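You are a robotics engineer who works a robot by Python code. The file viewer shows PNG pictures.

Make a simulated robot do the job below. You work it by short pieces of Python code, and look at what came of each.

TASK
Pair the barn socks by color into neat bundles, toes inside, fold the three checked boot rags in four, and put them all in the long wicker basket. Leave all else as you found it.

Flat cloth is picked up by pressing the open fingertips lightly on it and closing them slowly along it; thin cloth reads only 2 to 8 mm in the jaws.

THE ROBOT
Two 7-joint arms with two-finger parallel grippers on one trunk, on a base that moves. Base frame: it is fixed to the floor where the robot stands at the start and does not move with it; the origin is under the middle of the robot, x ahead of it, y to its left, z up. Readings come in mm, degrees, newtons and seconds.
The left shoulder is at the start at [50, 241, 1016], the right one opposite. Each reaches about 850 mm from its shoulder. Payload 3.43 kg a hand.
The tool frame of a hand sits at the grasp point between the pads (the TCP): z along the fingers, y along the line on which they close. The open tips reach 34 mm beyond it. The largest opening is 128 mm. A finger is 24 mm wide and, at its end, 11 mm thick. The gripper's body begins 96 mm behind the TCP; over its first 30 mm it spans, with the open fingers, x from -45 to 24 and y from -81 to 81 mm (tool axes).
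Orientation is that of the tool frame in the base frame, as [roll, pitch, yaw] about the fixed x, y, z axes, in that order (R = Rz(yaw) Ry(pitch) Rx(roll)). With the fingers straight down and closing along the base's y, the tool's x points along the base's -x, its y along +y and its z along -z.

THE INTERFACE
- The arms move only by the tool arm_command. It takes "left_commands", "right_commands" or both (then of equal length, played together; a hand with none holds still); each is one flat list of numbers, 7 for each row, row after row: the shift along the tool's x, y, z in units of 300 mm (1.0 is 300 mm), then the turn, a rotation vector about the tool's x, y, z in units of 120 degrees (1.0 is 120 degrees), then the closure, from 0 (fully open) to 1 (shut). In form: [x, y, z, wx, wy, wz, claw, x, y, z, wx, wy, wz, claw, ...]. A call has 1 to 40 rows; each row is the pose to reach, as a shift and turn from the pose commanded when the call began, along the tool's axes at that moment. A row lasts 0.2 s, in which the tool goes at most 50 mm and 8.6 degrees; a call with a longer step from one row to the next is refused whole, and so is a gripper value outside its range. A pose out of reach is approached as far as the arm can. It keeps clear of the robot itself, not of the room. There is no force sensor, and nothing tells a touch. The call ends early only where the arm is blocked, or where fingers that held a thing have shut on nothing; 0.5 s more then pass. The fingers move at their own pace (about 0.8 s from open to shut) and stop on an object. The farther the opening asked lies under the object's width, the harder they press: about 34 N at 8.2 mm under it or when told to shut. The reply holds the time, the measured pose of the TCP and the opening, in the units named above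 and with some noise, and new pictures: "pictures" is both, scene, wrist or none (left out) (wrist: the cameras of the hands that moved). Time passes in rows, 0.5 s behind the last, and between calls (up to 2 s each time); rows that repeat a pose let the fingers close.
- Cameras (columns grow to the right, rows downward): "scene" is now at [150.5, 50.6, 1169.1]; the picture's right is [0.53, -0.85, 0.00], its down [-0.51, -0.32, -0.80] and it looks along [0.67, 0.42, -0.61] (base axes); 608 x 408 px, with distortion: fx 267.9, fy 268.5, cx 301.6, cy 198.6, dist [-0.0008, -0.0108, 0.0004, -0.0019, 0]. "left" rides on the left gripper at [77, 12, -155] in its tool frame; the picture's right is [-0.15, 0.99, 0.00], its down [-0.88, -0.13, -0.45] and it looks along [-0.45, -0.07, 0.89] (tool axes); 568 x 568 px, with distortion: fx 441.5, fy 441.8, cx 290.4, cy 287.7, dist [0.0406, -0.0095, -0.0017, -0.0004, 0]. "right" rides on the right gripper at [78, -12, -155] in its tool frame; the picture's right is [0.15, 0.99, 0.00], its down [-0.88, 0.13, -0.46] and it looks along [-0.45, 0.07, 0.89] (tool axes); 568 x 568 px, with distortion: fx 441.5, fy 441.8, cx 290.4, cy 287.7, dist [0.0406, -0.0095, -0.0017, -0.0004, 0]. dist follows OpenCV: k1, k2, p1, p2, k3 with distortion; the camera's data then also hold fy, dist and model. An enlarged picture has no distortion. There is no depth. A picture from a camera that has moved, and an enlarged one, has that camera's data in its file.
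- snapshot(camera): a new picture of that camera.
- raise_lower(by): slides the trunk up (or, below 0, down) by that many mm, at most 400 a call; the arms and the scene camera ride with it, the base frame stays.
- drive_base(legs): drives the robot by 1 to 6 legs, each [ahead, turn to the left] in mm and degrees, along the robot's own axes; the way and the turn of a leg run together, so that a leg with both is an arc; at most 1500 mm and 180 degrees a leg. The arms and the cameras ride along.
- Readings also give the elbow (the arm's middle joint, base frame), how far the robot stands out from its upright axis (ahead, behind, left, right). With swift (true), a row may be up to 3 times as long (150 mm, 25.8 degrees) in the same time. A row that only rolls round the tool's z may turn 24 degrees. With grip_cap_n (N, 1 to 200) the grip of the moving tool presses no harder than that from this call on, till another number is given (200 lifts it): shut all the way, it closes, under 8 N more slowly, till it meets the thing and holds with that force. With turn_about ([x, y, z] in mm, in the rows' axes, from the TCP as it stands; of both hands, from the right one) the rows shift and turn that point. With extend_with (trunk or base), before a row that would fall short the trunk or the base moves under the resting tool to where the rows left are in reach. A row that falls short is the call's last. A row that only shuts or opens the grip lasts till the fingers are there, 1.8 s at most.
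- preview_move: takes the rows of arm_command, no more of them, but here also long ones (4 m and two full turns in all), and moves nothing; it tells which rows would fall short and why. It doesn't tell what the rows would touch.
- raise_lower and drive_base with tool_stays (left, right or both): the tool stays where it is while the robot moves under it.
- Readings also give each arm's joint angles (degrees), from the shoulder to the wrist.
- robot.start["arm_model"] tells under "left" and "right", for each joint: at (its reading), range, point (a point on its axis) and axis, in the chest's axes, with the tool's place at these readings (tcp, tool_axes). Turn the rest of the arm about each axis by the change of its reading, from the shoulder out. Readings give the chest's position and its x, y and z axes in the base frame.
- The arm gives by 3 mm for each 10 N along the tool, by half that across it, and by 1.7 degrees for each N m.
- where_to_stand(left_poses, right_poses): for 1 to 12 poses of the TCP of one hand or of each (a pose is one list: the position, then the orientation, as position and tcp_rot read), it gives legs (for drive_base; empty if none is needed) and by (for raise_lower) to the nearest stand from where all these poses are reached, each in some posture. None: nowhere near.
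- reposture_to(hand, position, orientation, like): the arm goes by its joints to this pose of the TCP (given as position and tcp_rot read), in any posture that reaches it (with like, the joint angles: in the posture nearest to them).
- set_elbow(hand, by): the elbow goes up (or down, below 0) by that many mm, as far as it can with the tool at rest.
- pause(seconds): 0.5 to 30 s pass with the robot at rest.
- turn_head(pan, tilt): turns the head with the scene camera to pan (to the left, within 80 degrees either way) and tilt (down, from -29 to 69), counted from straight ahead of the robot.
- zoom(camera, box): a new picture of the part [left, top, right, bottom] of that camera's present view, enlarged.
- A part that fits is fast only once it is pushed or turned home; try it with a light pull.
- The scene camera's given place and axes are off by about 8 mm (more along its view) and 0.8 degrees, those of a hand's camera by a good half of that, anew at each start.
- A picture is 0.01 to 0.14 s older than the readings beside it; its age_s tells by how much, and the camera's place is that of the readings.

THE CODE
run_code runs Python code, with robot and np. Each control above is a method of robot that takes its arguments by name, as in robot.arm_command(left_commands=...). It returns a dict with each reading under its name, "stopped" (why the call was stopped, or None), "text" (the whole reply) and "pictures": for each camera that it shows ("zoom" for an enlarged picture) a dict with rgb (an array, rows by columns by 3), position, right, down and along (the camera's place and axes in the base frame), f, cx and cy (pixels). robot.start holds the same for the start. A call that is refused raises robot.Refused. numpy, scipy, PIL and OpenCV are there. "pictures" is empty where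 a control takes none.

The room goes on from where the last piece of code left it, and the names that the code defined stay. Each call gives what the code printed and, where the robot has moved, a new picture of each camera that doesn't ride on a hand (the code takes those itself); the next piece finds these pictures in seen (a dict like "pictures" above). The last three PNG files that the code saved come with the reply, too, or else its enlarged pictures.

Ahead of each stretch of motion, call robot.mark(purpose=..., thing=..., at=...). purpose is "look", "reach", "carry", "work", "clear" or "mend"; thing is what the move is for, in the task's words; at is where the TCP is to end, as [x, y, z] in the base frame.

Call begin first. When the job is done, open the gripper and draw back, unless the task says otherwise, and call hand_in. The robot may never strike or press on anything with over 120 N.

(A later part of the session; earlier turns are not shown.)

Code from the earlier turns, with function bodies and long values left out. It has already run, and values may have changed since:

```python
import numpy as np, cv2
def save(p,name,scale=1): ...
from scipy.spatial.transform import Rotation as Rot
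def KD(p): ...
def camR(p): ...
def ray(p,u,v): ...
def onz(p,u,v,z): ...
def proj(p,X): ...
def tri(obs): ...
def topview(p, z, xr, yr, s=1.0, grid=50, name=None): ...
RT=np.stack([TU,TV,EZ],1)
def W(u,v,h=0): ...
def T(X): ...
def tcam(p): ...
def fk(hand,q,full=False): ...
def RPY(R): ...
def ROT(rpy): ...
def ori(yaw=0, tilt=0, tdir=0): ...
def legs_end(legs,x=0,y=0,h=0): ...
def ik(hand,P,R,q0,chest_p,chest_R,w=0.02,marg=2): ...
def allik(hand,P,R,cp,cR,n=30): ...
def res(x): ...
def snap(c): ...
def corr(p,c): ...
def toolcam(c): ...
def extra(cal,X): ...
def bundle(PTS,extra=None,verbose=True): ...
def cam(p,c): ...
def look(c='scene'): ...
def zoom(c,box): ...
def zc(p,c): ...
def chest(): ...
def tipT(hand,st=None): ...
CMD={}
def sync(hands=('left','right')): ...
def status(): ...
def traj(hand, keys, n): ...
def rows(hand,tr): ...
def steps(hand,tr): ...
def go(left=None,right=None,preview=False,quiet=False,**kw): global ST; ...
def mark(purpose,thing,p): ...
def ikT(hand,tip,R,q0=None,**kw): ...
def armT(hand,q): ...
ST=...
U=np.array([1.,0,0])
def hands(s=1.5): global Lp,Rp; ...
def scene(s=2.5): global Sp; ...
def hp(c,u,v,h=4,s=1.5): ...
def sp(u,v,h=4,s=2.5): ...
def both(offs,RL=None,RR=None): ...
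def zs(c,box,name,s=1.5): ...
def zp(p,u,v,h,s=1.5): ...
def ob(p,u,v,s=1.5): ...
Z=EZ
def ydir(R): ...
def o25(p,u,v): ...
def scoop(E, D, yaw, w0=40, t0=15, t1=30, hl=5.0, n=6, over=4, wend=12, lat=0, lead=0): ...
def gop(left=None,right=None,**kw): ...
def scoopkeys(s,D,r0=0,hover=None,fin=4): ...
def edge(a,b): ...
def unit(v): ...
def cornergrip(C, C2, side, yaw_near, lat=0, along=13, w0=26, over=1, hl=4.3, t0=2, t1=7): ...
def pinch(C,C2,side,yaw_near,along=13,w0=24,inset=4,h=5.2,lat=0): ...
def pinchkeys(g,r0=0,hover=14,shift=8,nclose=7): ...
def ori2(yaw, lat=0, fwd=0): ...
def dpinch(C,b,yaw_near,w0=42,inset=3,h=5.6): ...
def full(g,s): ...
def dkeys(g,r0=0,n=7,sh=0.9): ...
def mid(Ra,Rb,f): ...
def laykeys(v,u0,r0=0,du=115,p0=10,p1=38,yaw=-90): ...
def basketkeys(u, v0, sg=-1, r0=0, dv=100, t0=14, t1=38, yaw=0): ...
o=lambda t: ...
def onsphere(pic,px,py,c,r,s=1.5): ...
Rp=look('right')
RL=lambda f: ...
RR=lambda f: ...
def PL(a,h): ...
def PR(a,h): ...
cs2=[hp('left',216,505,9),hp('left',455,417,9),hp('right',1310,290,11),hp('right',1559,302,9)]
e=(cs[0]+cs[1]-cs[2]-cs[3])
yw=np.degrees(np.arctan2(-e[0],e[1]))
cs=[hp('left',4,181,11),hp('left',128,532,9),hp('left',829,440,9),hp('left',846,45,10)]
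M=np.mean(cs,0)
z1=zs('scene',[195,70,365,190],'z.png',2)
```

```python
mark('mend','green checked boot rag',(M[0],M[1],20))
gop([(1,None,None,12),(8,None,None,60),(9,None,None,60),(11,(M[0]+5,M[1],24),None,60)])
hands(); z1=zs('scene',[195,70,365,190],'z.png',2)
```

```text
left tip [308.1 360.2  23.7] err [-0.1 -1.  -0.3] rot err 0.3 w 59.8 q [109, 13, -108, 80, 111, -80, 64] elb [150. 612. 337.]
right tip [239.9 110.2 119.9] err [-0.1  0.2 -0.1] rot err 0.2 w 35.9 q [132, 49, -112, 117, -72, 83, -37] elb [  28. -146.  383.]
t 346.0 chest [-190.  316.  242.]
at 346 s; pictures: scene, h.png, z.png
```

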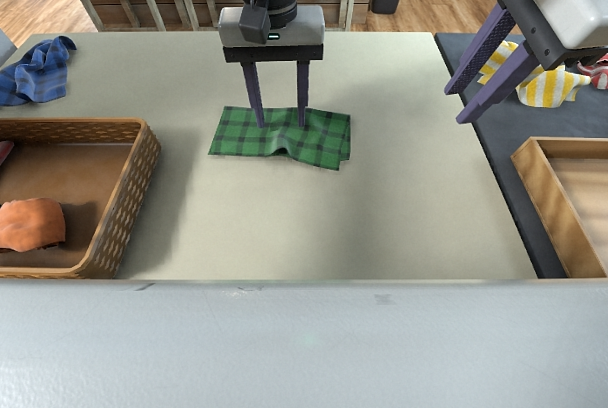

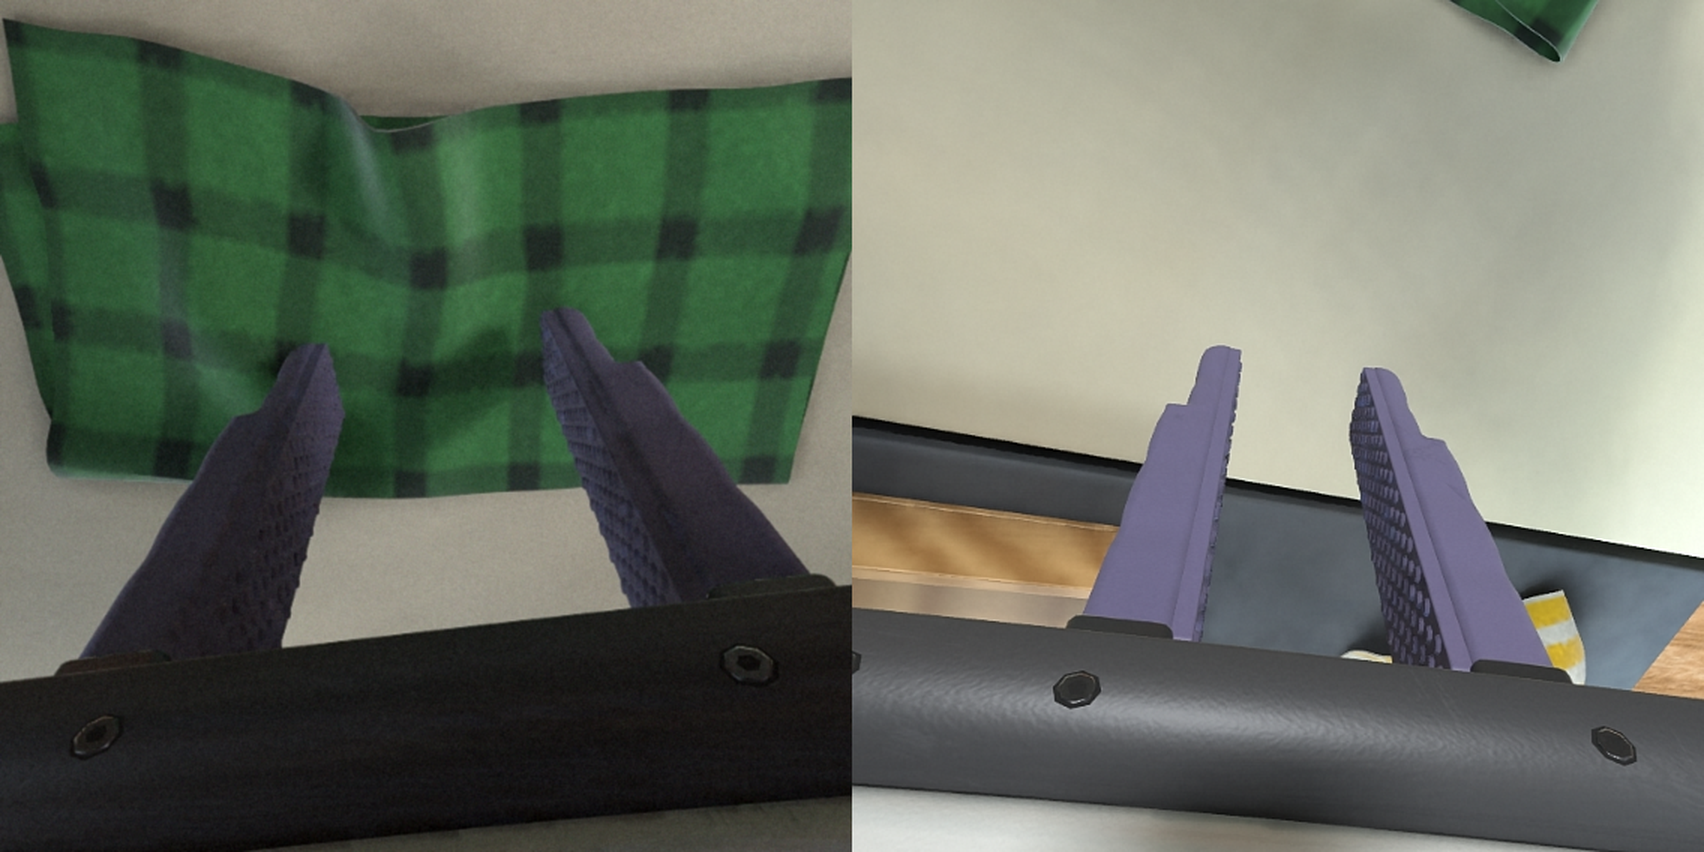

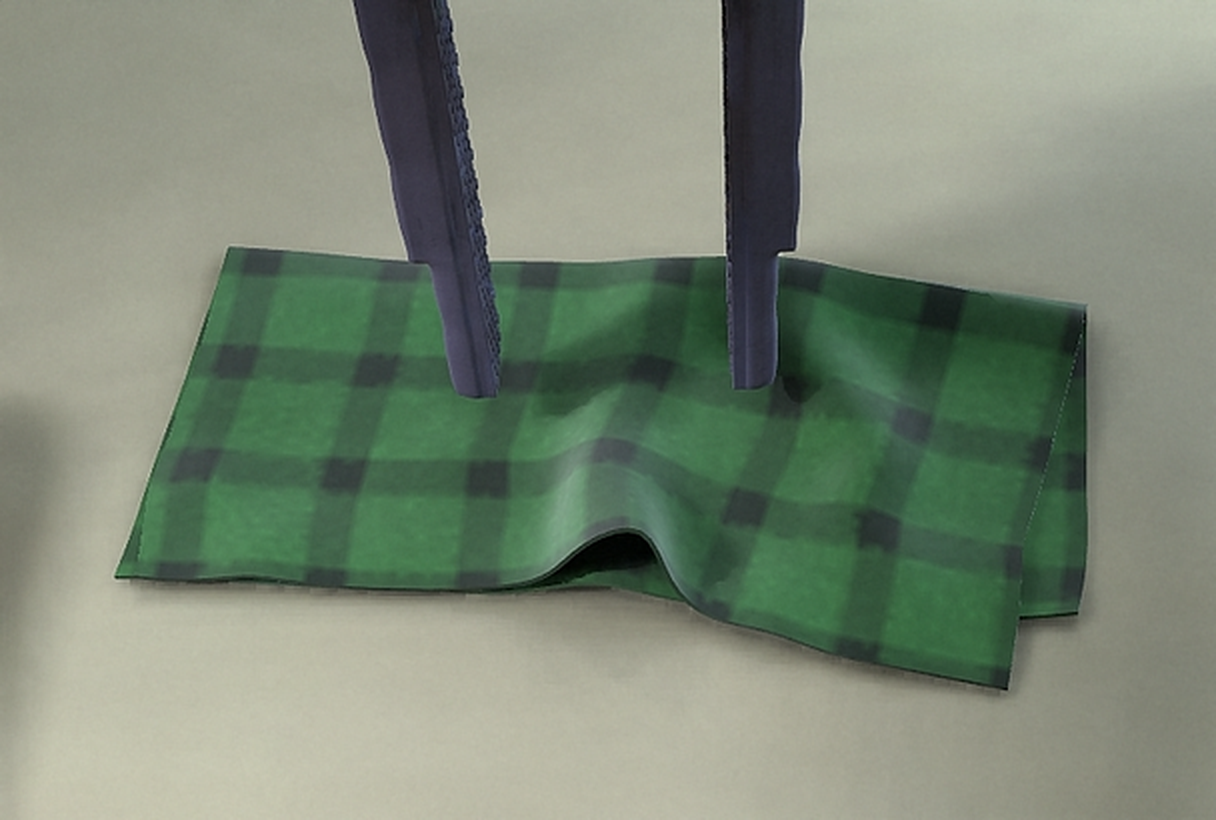

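```python
Fm=hp('left',436,496,13); Fa=hp('left',790,483,9); Fb=hp('left',48,472,13); print(Fm,Fa,Fb,(Fa+Fb)/2,np.linalg.norm(Fa-Fb))
print(hp('left',560,490,10),hp('left',300,492,14))
for tip,R_ in [((160,705,165),ori(-45,42,-45)),((250,803,26),ori(0,38,-90)),((200,750,90),ori(-25,40,-65)),((330,400,190),ori(0,40,0))]:
    print(ikT('left',np.array(tip,float),R_))
```

```text
[359.5 354.8  13. ] [368.3 474.6   9. ] [337.8 229.5  13. ] [353.05 352.05  11.  ] 247.02279247065442
[363.1 397.   10. ] [352.8 309.7  14. ]
(array([130.48, 109.64, -93.94, 118.18, 117.45, -89.98, -27.24]), np.float64(0.016970584475428027))
(array([  96.65,   70.84, -101.83,   50.97,  131.02, -100.15,  -18.27]), np.float64(0.01549451015641405))
(array([ 118.07,   98.11, -104.31,   94.41,  124.05,  -87.58,  -25.12]), np.float64(0.012994890046268527))
(array([ 129.21,   28.43, -102.91,  112.85,   84.14,  -77.8 ,   84.81]), np.float64(0.008540907183857013))
at 346 s; pictures: none, as the robot has not moved
```

```python
p=np.array([344,356.5,7.4]); Rk=ori(-7)
mark('reach','green checked boot rag',p)
gop([(3,p+Z*14,Rk,52),(5,p,None,52),(6,None,None,52),(14,None,None,14),(15,None,None,0),(16,None,None,0),(19,p+Z*40,ori(-7,12,-7),0)])
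hands(); z1=zs('scene',[195,60,365,180],'z.png',2)
```

```text
left tip [344.2 355.5  47.8] err [ 0.2 -1.   0.4] rot err 0.4 w 2.5 q [112, 15, -108, 85, 102, -75, 60] elb [142. 621. 353.]
right tip [240.  110.3 119.8] err [-0.   0.3 -0.2] rot err 0.2 w 35.9 q [133, 49, -112, 117, -72, 83, -37] elb [  28. -146.  383.]
t 357.1 chest [-190.  316.  242.]
at 357 s; pictures: scene, h.png, z.png
```

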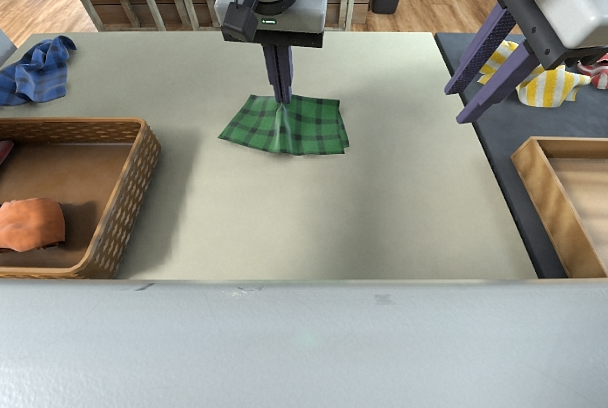

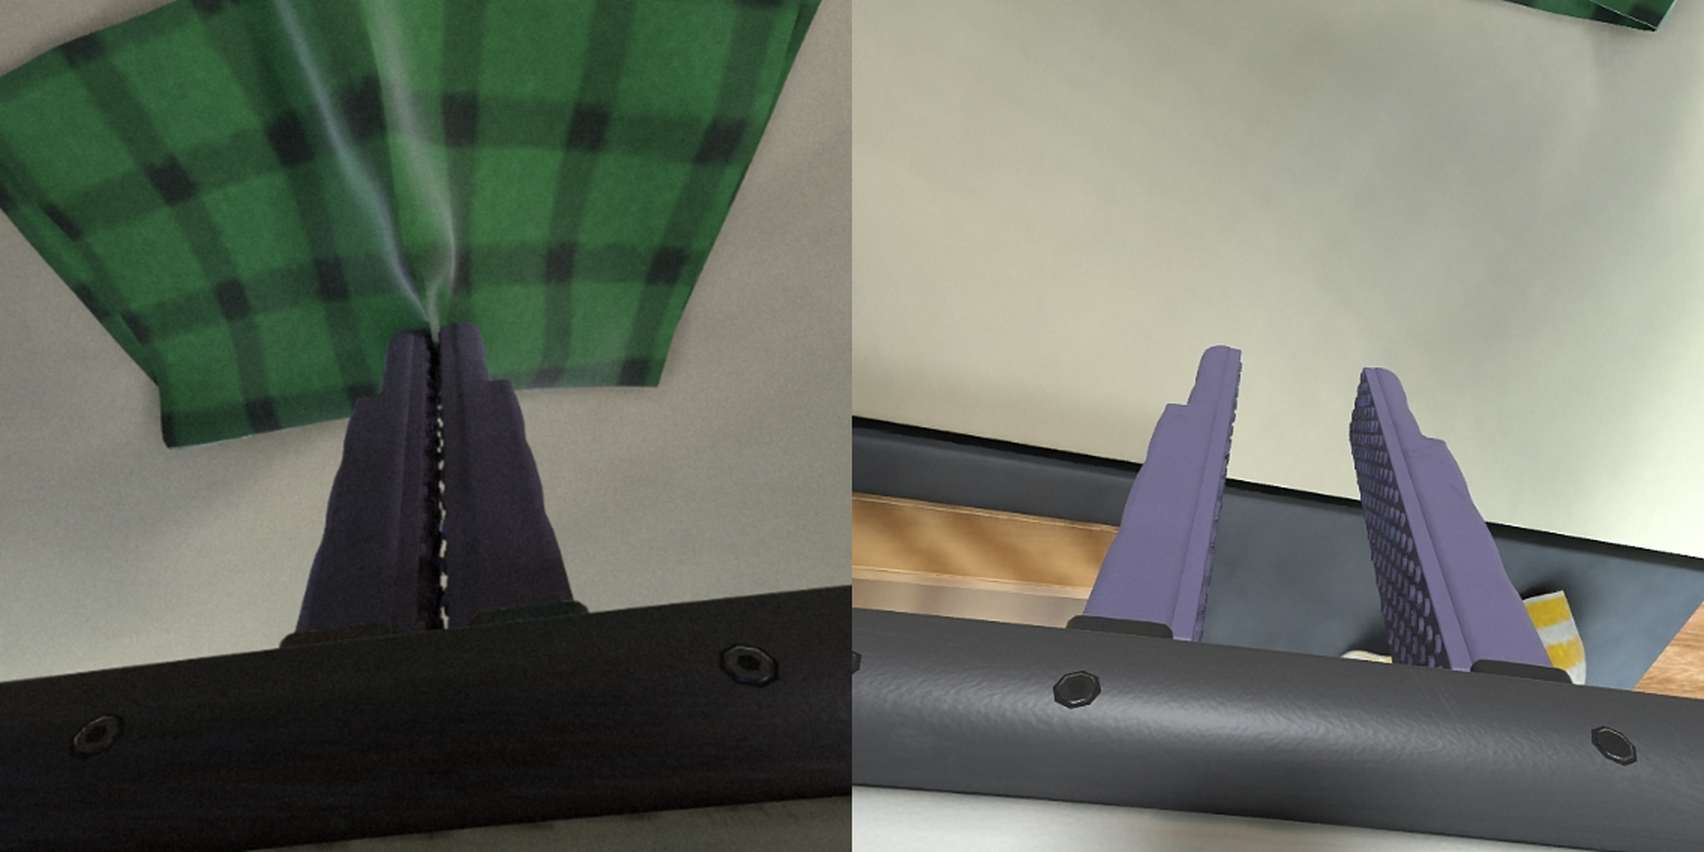

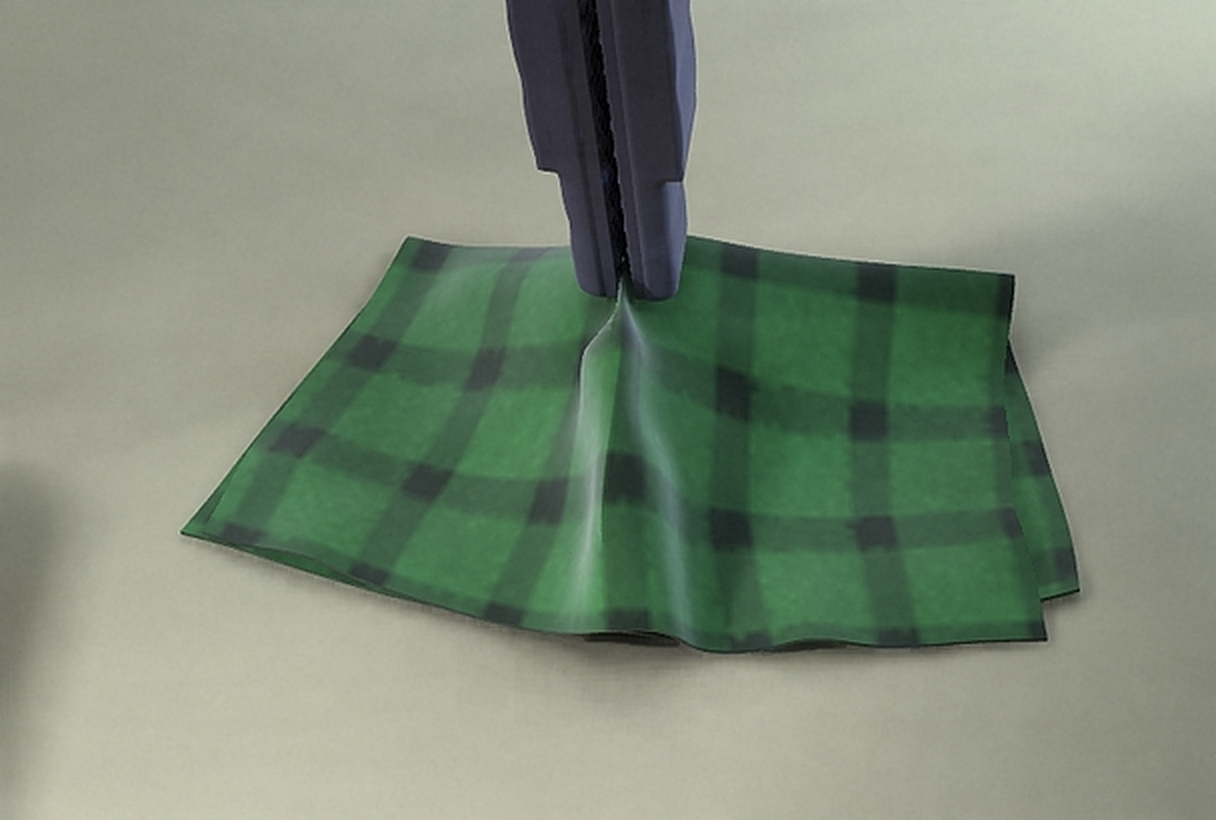

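```python
mark('work','green checked boot rag',(320,375,200))
gop([(4,(335,358,120),ori(-7,28,-7),0),(8,(320,375,200),ori(-10,42,-10),0),(10,None,None,0)])
hands(); z1=zs('scene',[195,0,365,130],'z.png',2)
```

```text
left tip [320.1 373.4 200.1] err [ 0.1 -1.6  0.1] rot err 0.3 w 2.5 q [134, 29, -105, 115, 86, -70, 79] elb [ 65. 692. 432.]
right tip [240.  110.3 119.7] err [-0.   0.3 -0.3] rot err 0.2 w 35.9 q [133, 49, -112, 117, -72, 83, -37] elb [  28. -146.  383.]
t 359.2 chest [-190.  316.  242.]
at 360 s; pictures: scene, h.png, z.png
```

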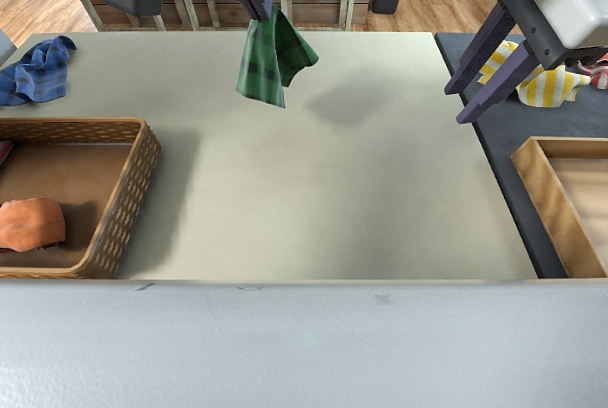

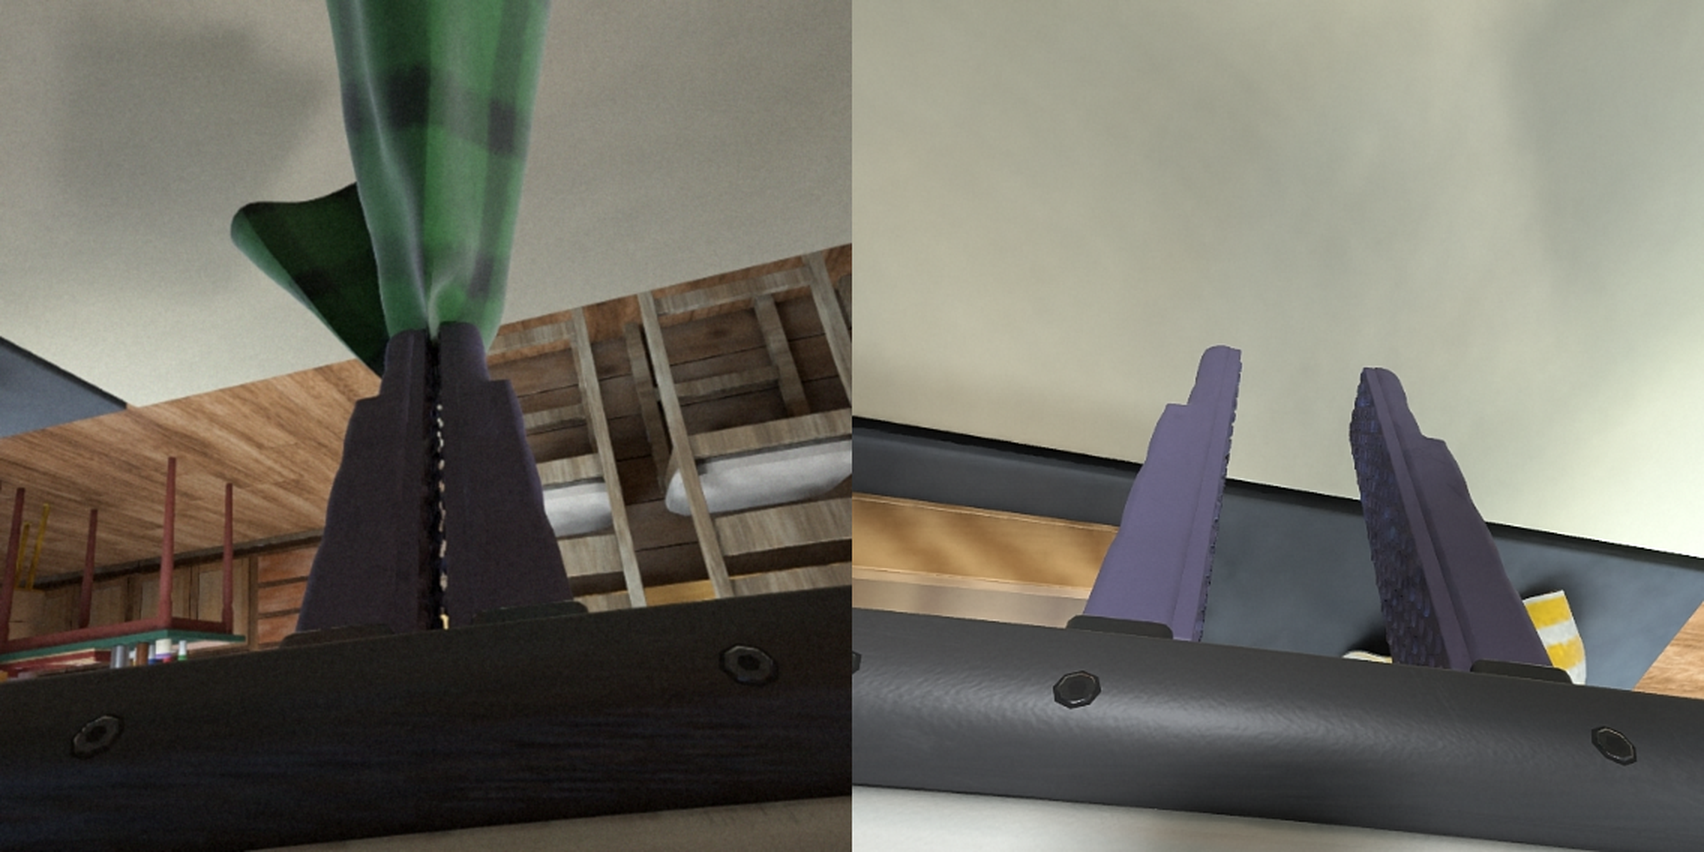

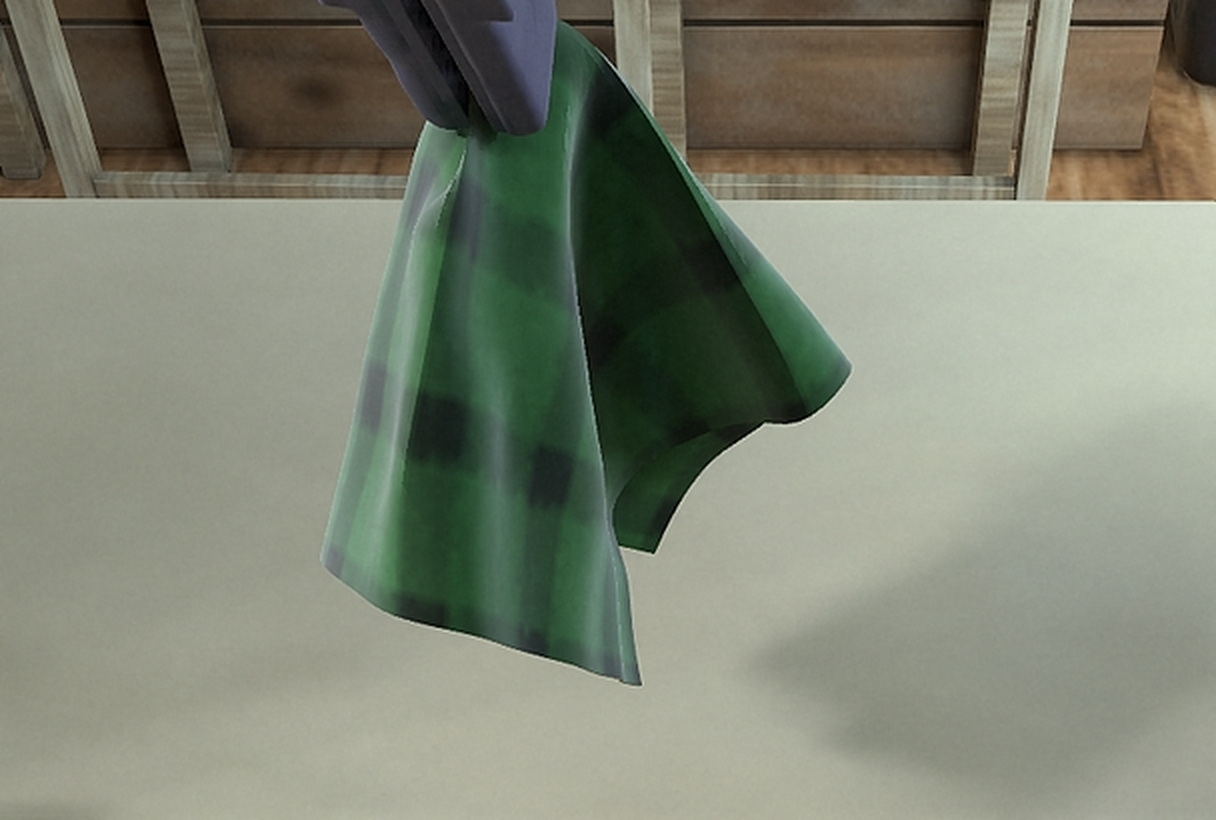

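```python
mark('mend','green checked boot rag',(400,360,16))
gop([(3,(280,362,178),ori(-8,38,-8),0),(6,(295,360,125),ori(-5,28,-5),0),(9,(345,360,65),ori(-2,15,0),0),(12,(405,360,18),ori(0,5,0),0)])
hands(); z1=zs('scene',[195,55,375,185],'z.png',2)
```

```text
left tip [404.9 360.   18.1] err [-0.1 -0.   0.1] rot err 0.3 w 2.5 q [104, 4, -108, 54, 107, -81, 47] elb [162. 563. 309.]
right tip [239.8 110.4 120.1] err [-0.2  0.4  0.1] rot err 0.3 w 35.9 q [133, 49, -112, 117, -72, 83, -37] elb [  28. -146.  383.]
t 363.2 chest [-190.  316.  242.]
at 363 s; pictures: scene, h.png, z.png
```

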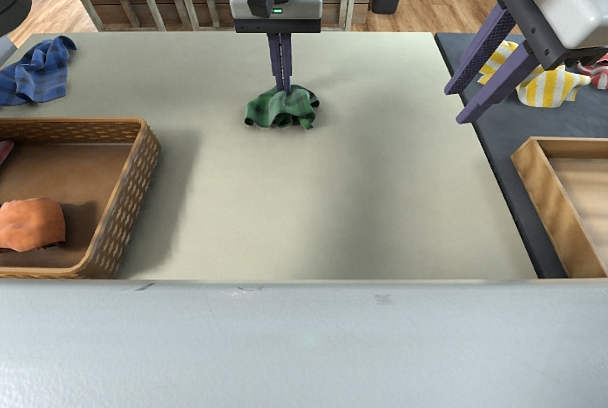

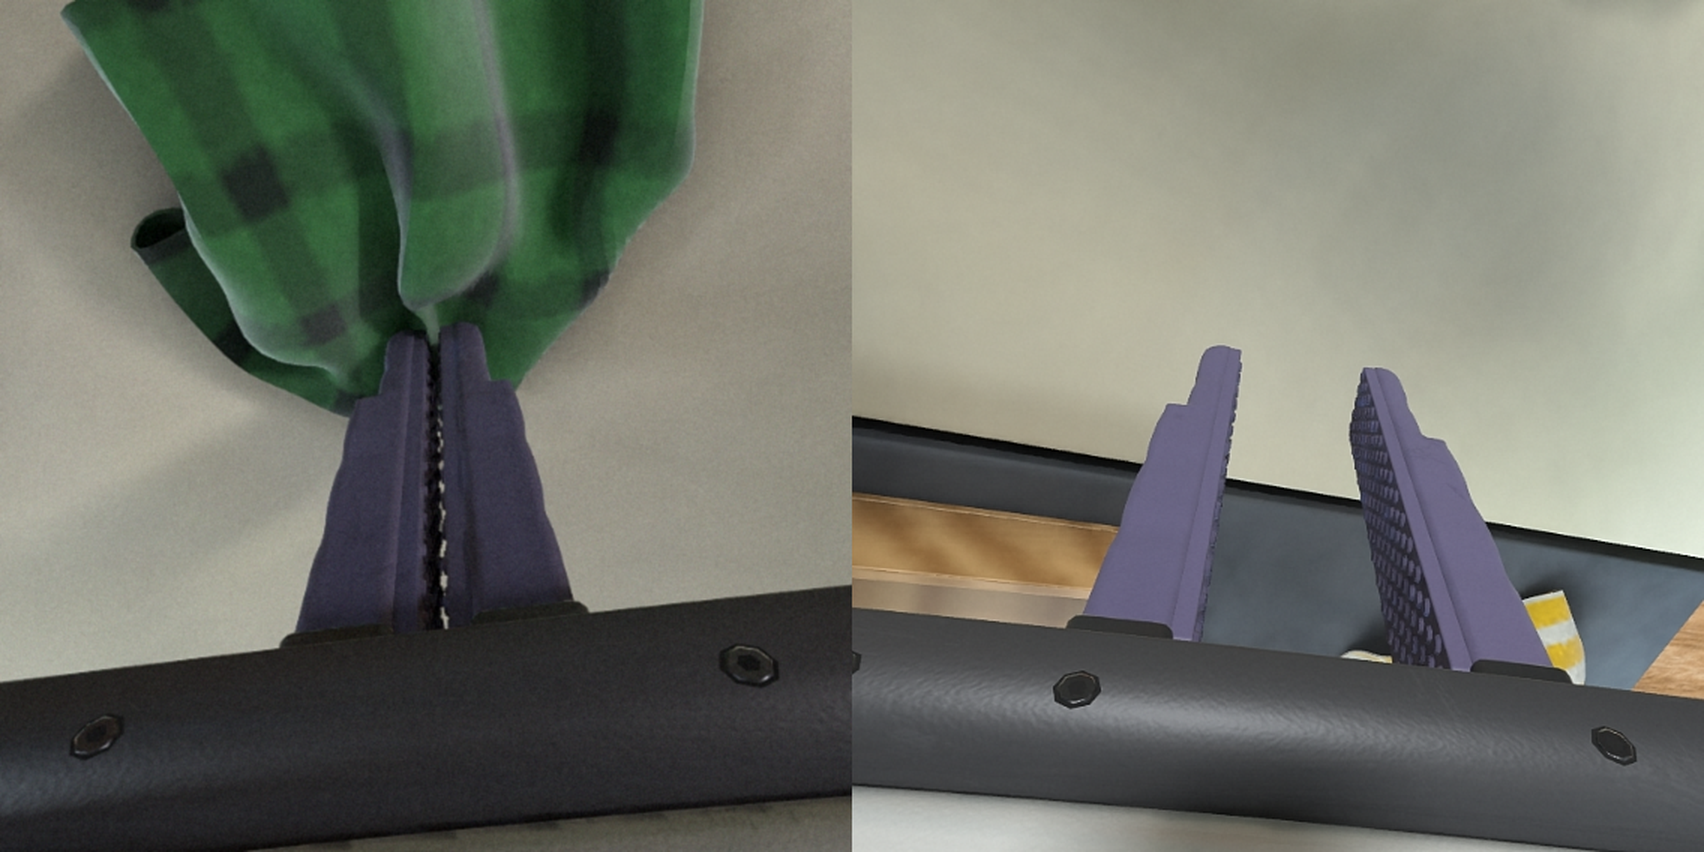

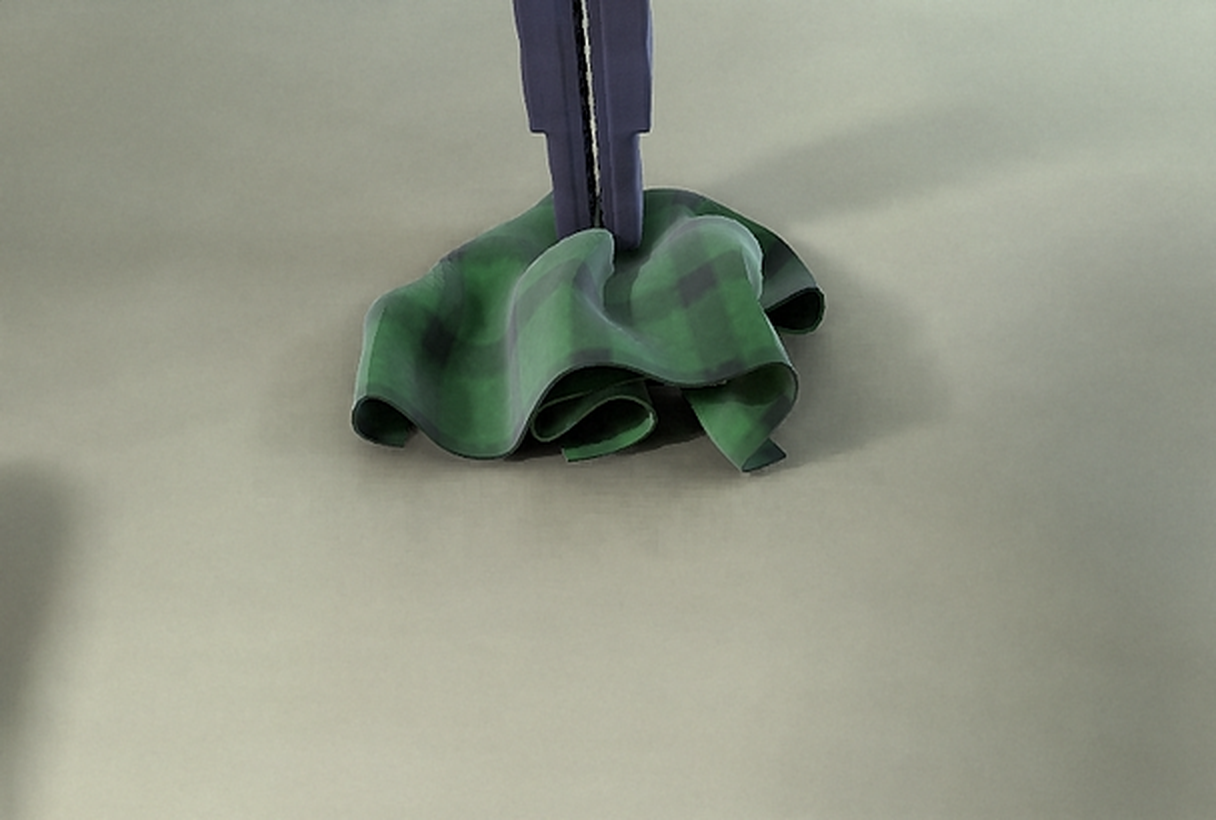

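```python
z1=zs('scene',[236,85,330,148],'z.png',2)
```

```text
at 363 s; pictures: z.png
```

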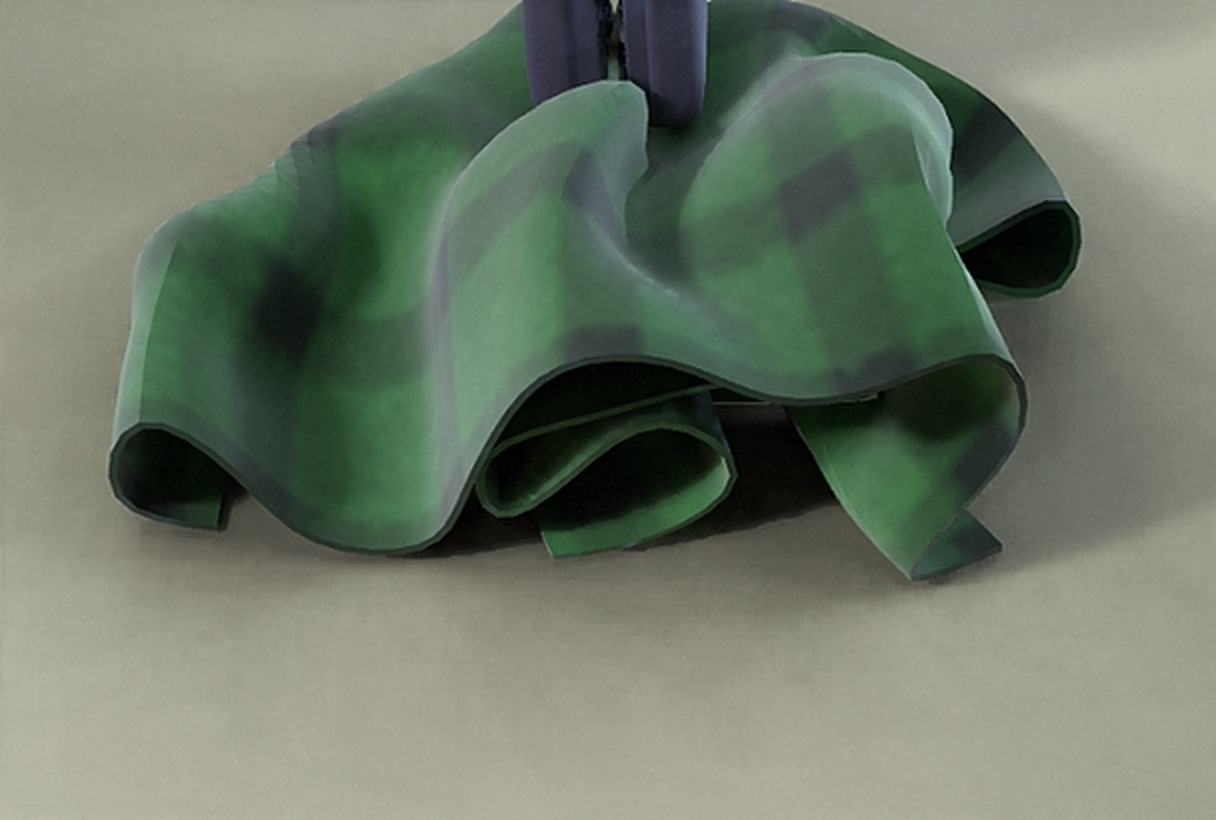

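```python
foot=zp(z1,915,578,7,2); print(foot,zp(z1,1000,547,7,2),zp(z1,990,465,22,2),zp(z1,1025,390,35,2),zp(z1,790,407,7,2),'left',zp(z1,220,528,7,2),zp(z1,110,470,15,2),zp(z1,150,422,24,2))
Rg=ori(-175,45,5); pre=foot+np.array([-40,-6,32])
print(ikT('right',pre,Rg))
mark('reach','green checked boot rag',foot+U*15+Z*10)
r=go(None,[(7,(240,230,90),mid(CMD['right'][1],Rg,0.5),32),(14,pre,Rg,30)],preview=True)
```

```text
[305.2 313.1   7. ] [311.3 301.    7. ] [311.7 302.9  22. ] [312.2 298.5  35. ] [339.5 331.3   7. ] left [314.7 412.6   7. ] [317.8 427.2  15. ] [317.6 419.9  24. ]
(array([  91.89,   17.4 ,  -94.15,  128.11, -134.16,   98.41,  104.26]), np.float64(0.02232192990697913))
{'right': (21.4, 7.1)}
every row is in reach
at 363 s; pictures: scene
```

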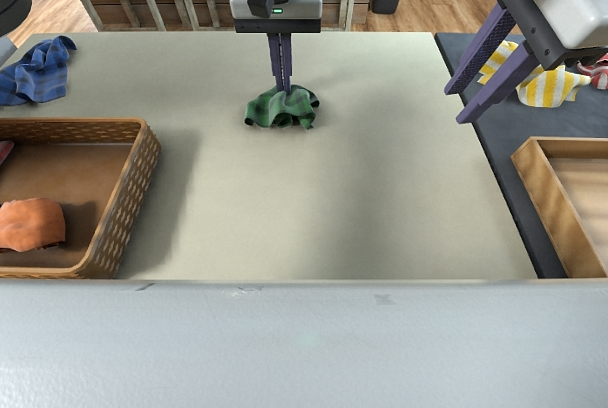

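```python
az=20; a=np.array([np.cos(np.radians(az)),np.sin(np.radians(az)),0]); Rg=ori(az-180,45,az); pre=np.array([308,306,0])-a*30+Z*38
gop([(3,(405,360,24),None,24),(5,(400,365,62),None,30),(10,(334,428,62),ori(5,10,-90),34)],
    [(7,(245,220,90),mid(CMD['right'][1],Rg,0.5),32),(13,pre,Rg,30)])
hands(); z1=zs('scene',[236,85,330,148],'z.png',2)
```

```text
left tip [333.5 426.9  62.4] err [-0.5 -1.1  0.4] rot err 0.5 w 32.6 q [110, 28, -105, 81, 114, -80, 55] elb [125. 689. 333.]
right tip [279.5 295.8  38.3] err [-0.3  0.   0.3] rot err 0.3 w 29.9 q [113, 27, -114, 132, -132, 67, 101] elb [129. -45. 346.]
t 366.4 chest [-190.  316.  242.]
at 366 s; pictures: scene, h.png, z.png
```

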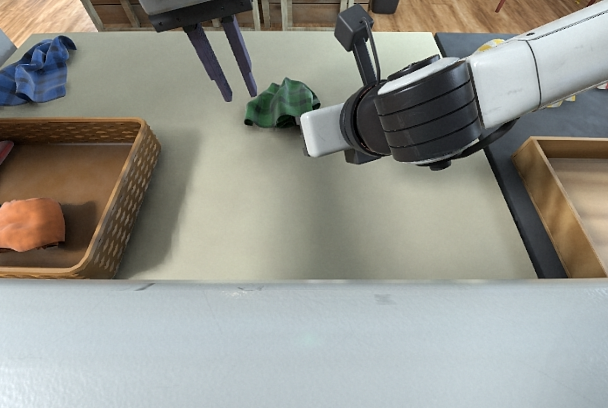

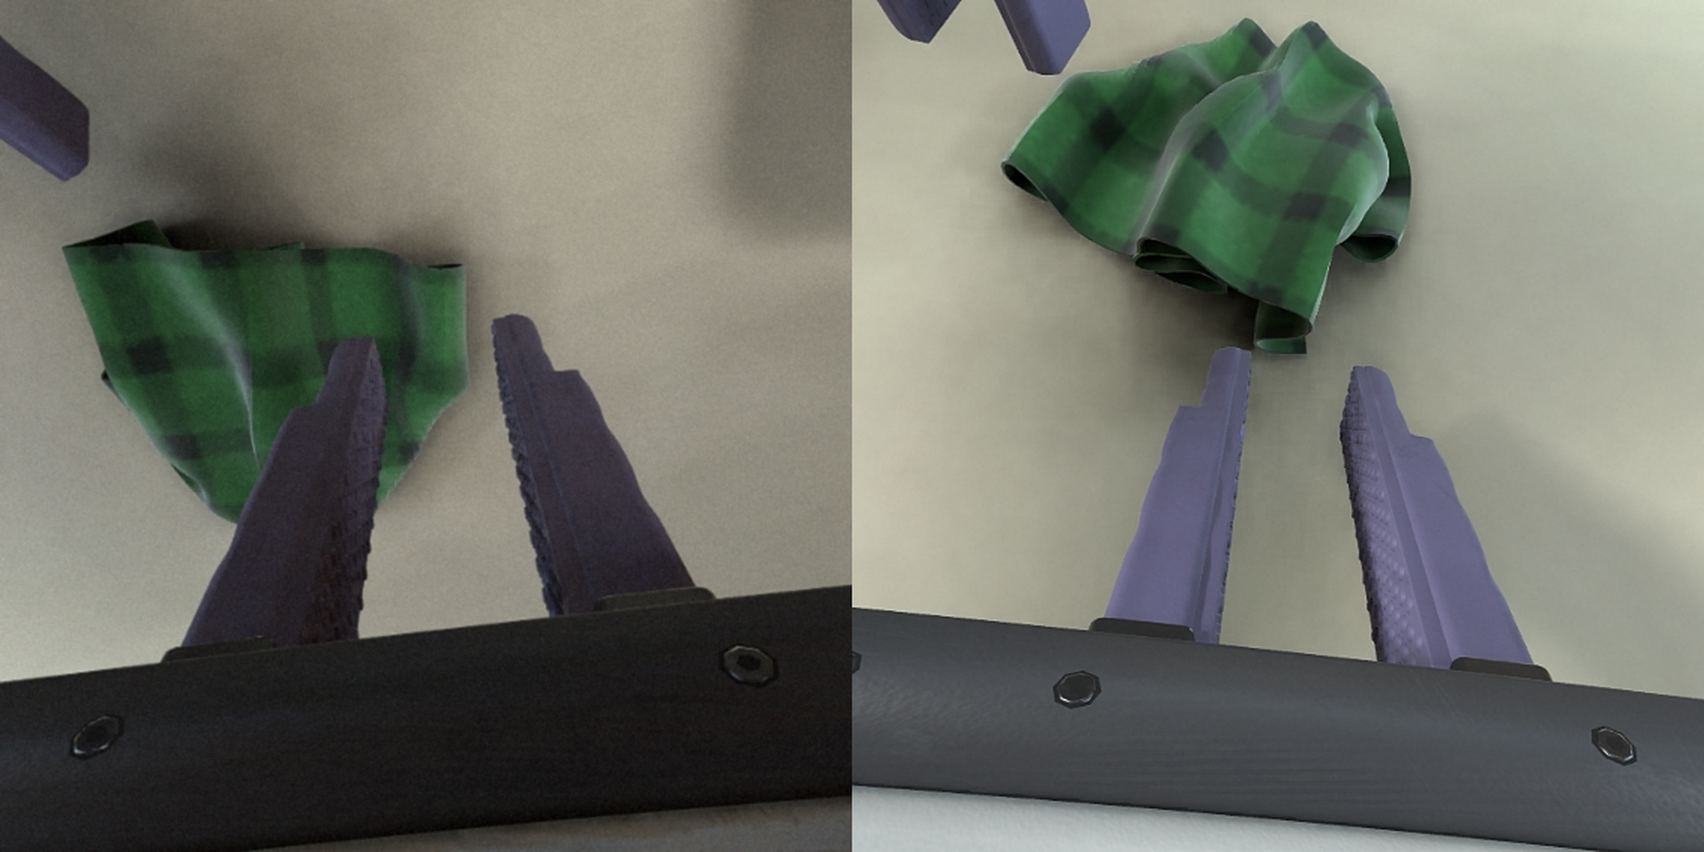

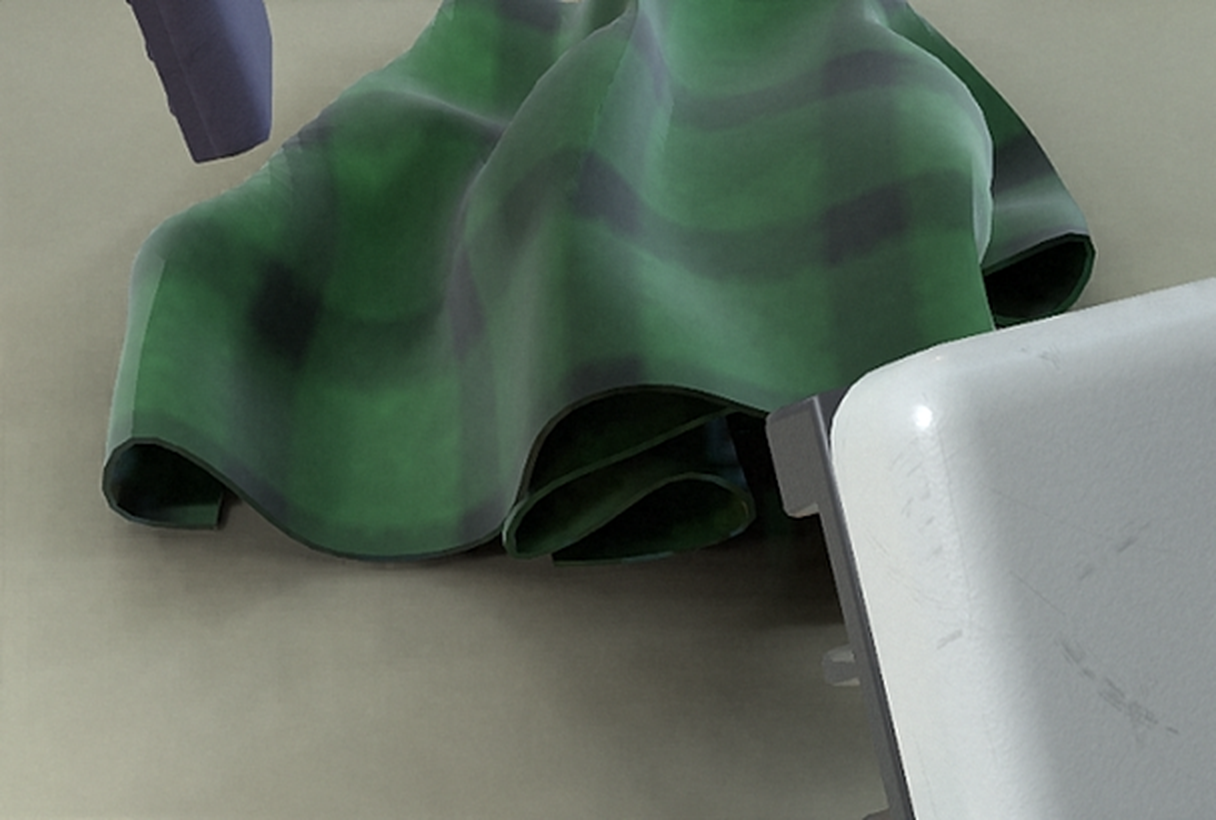

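```python
print('foot',tri([ob(Rp,1256-852,346),ob(Lp,152,220)]),'loop',tri([ob(Rp,1311-852,322),ob(Lp,63,247)]),'corner',hp('right',1306,353,7))
print('tube',tri([ob(Rp,1003-852,168),ob(Lp,464,264),ob(z1,104,480,2)]), hp('left',467,385,15))
```

```text
foot (array([299.2, 318.2,  13. ]), [1.0, 1.0]) loop (array([302.6, 302.3,  40.6]), [0.9, 0.9]) corner [307.1 302.1   7. ]
tube (array([315.7, 428.5,  15.6]), [1.0, 0.5, 1.1]) [360.6 428.1  15. ]
at 366 s; pictures: none, as the robot has not moved
```

```python
tg=np.array([301,309.5,18])+a*15; Rg=ori(az-180,52,az)
mark('reach','green checked boot rag',tg)
gop([(3,(330,422,28),ori(5,6,-90),30),(5,(330,421,10),None,30),(8,(330,417,9.5),None,12),(9,(330,415,9.5),None,0),(10,None,None,0)],
    [(3,tg-a*22+Z*2,Rg,30),(5,tg,None,30),(8,None,None,12),(9,None,None,0),(10,None,None,0)])
hands()
```

```text
left tip [330.3 414.6  10. ] err [ 0.3 -0.4  0.5] rot err 0.4 w 3.0 q [107, 24, -109, 82, 110, -76, 58] elb [137. 670. 319.]
right tip [315.2 314.8  18.2] err [0.1 0.1 0.2] rot err 0.3 w 2.1 q [107, 23, -118, 127, -147, 67, 106] elb [146. -27. 316.]
t 368.4 chest [-190.  316.  242.]
at 368 s; pictures: scene, h.png
```

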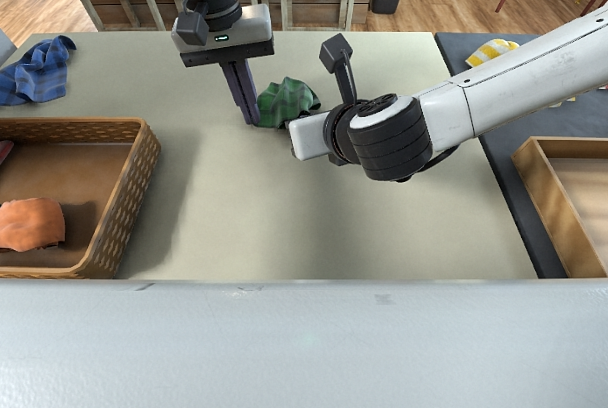

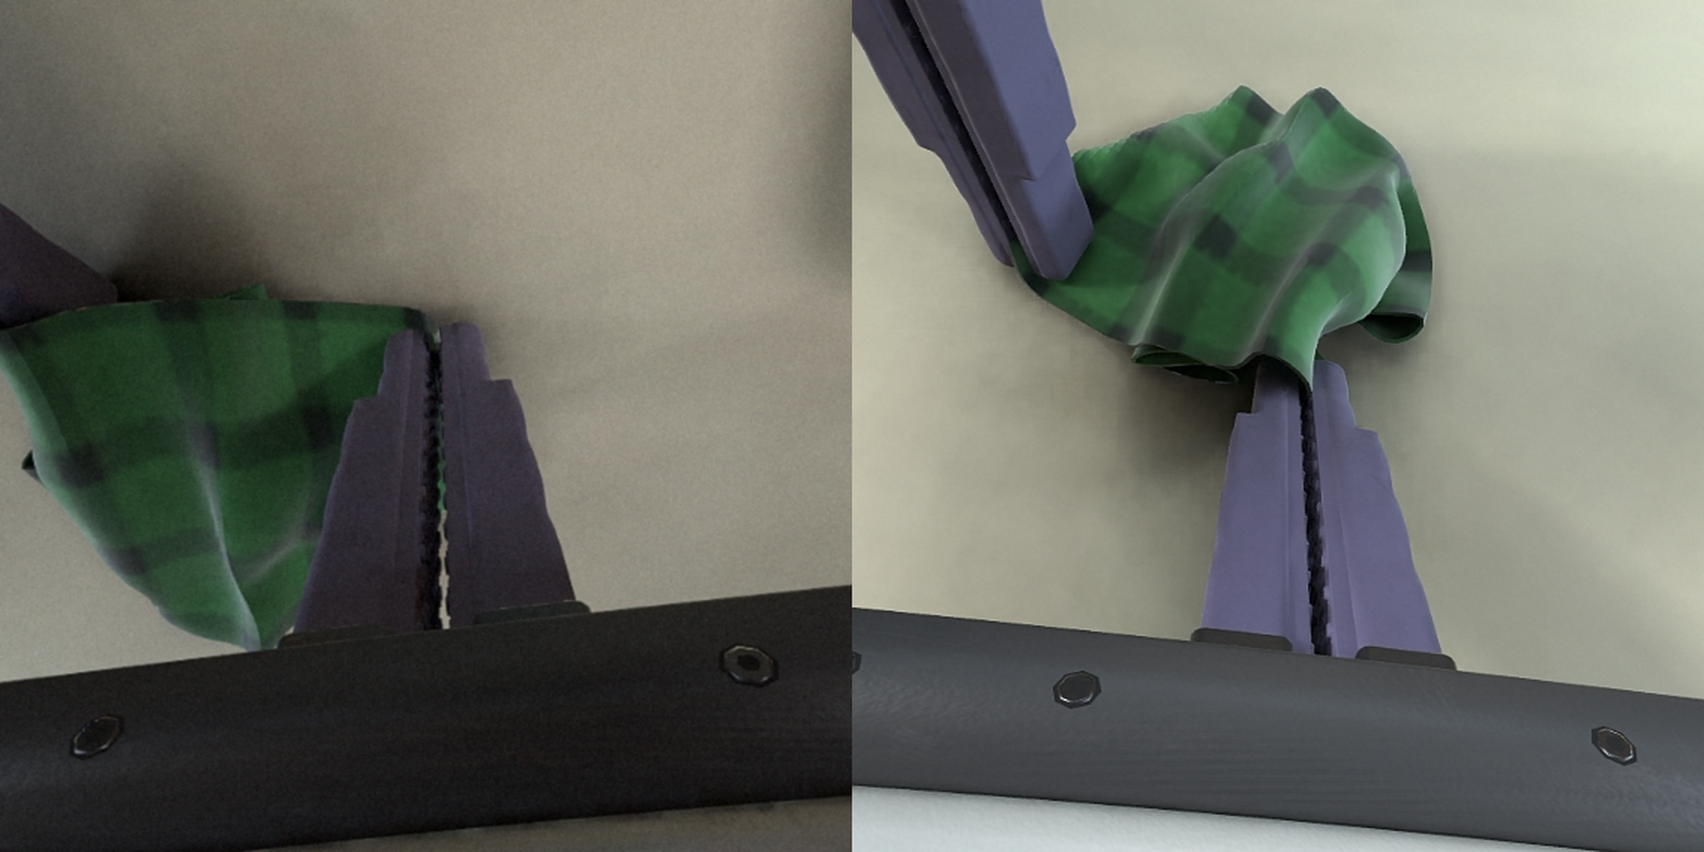

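```python
mark('mend','green checked boot rag',(410,270,262))
Rl=ori2(0,0,20)@np.eye(3); Rl=RT@Rot.from_rotvec([0,-np.radians(22),0]).as_matrix()@RT.T@ori(0,25,-90)
L=[(6,(350,422,110),mid(CMD['left'][1],Rl,0.55),0),(13,(410,428,262),Rl,0),(15,None,None,0)]
Rr=[(6,(345,290,115),mid(CMD['right'][1],RR(22),0.5),0),(13,(410,270,262),RR(22),0),(15,None,None,0)]
gop(L,Rr)
hands(); scene()
```

```text
left tip [409.4 426.8 262.7] err [-0.6 -1.2  0.7] rot err 0.6 w 2.9 q [120, 32, -93, 71, 115, -78, 37] elb [ 94. 709. 378.]
right tip [409.8 269.9 262. ] err [-0.2 -0.1 -0. ] rot err 0.2 w 2.1 q [129, 6, -107, 56, -67, 88, -43] elb [106.  63. 435.]
t 371.7 chest [-190.  316.  243.]
at 372 s; pictures: scene, h.png, s.png
```

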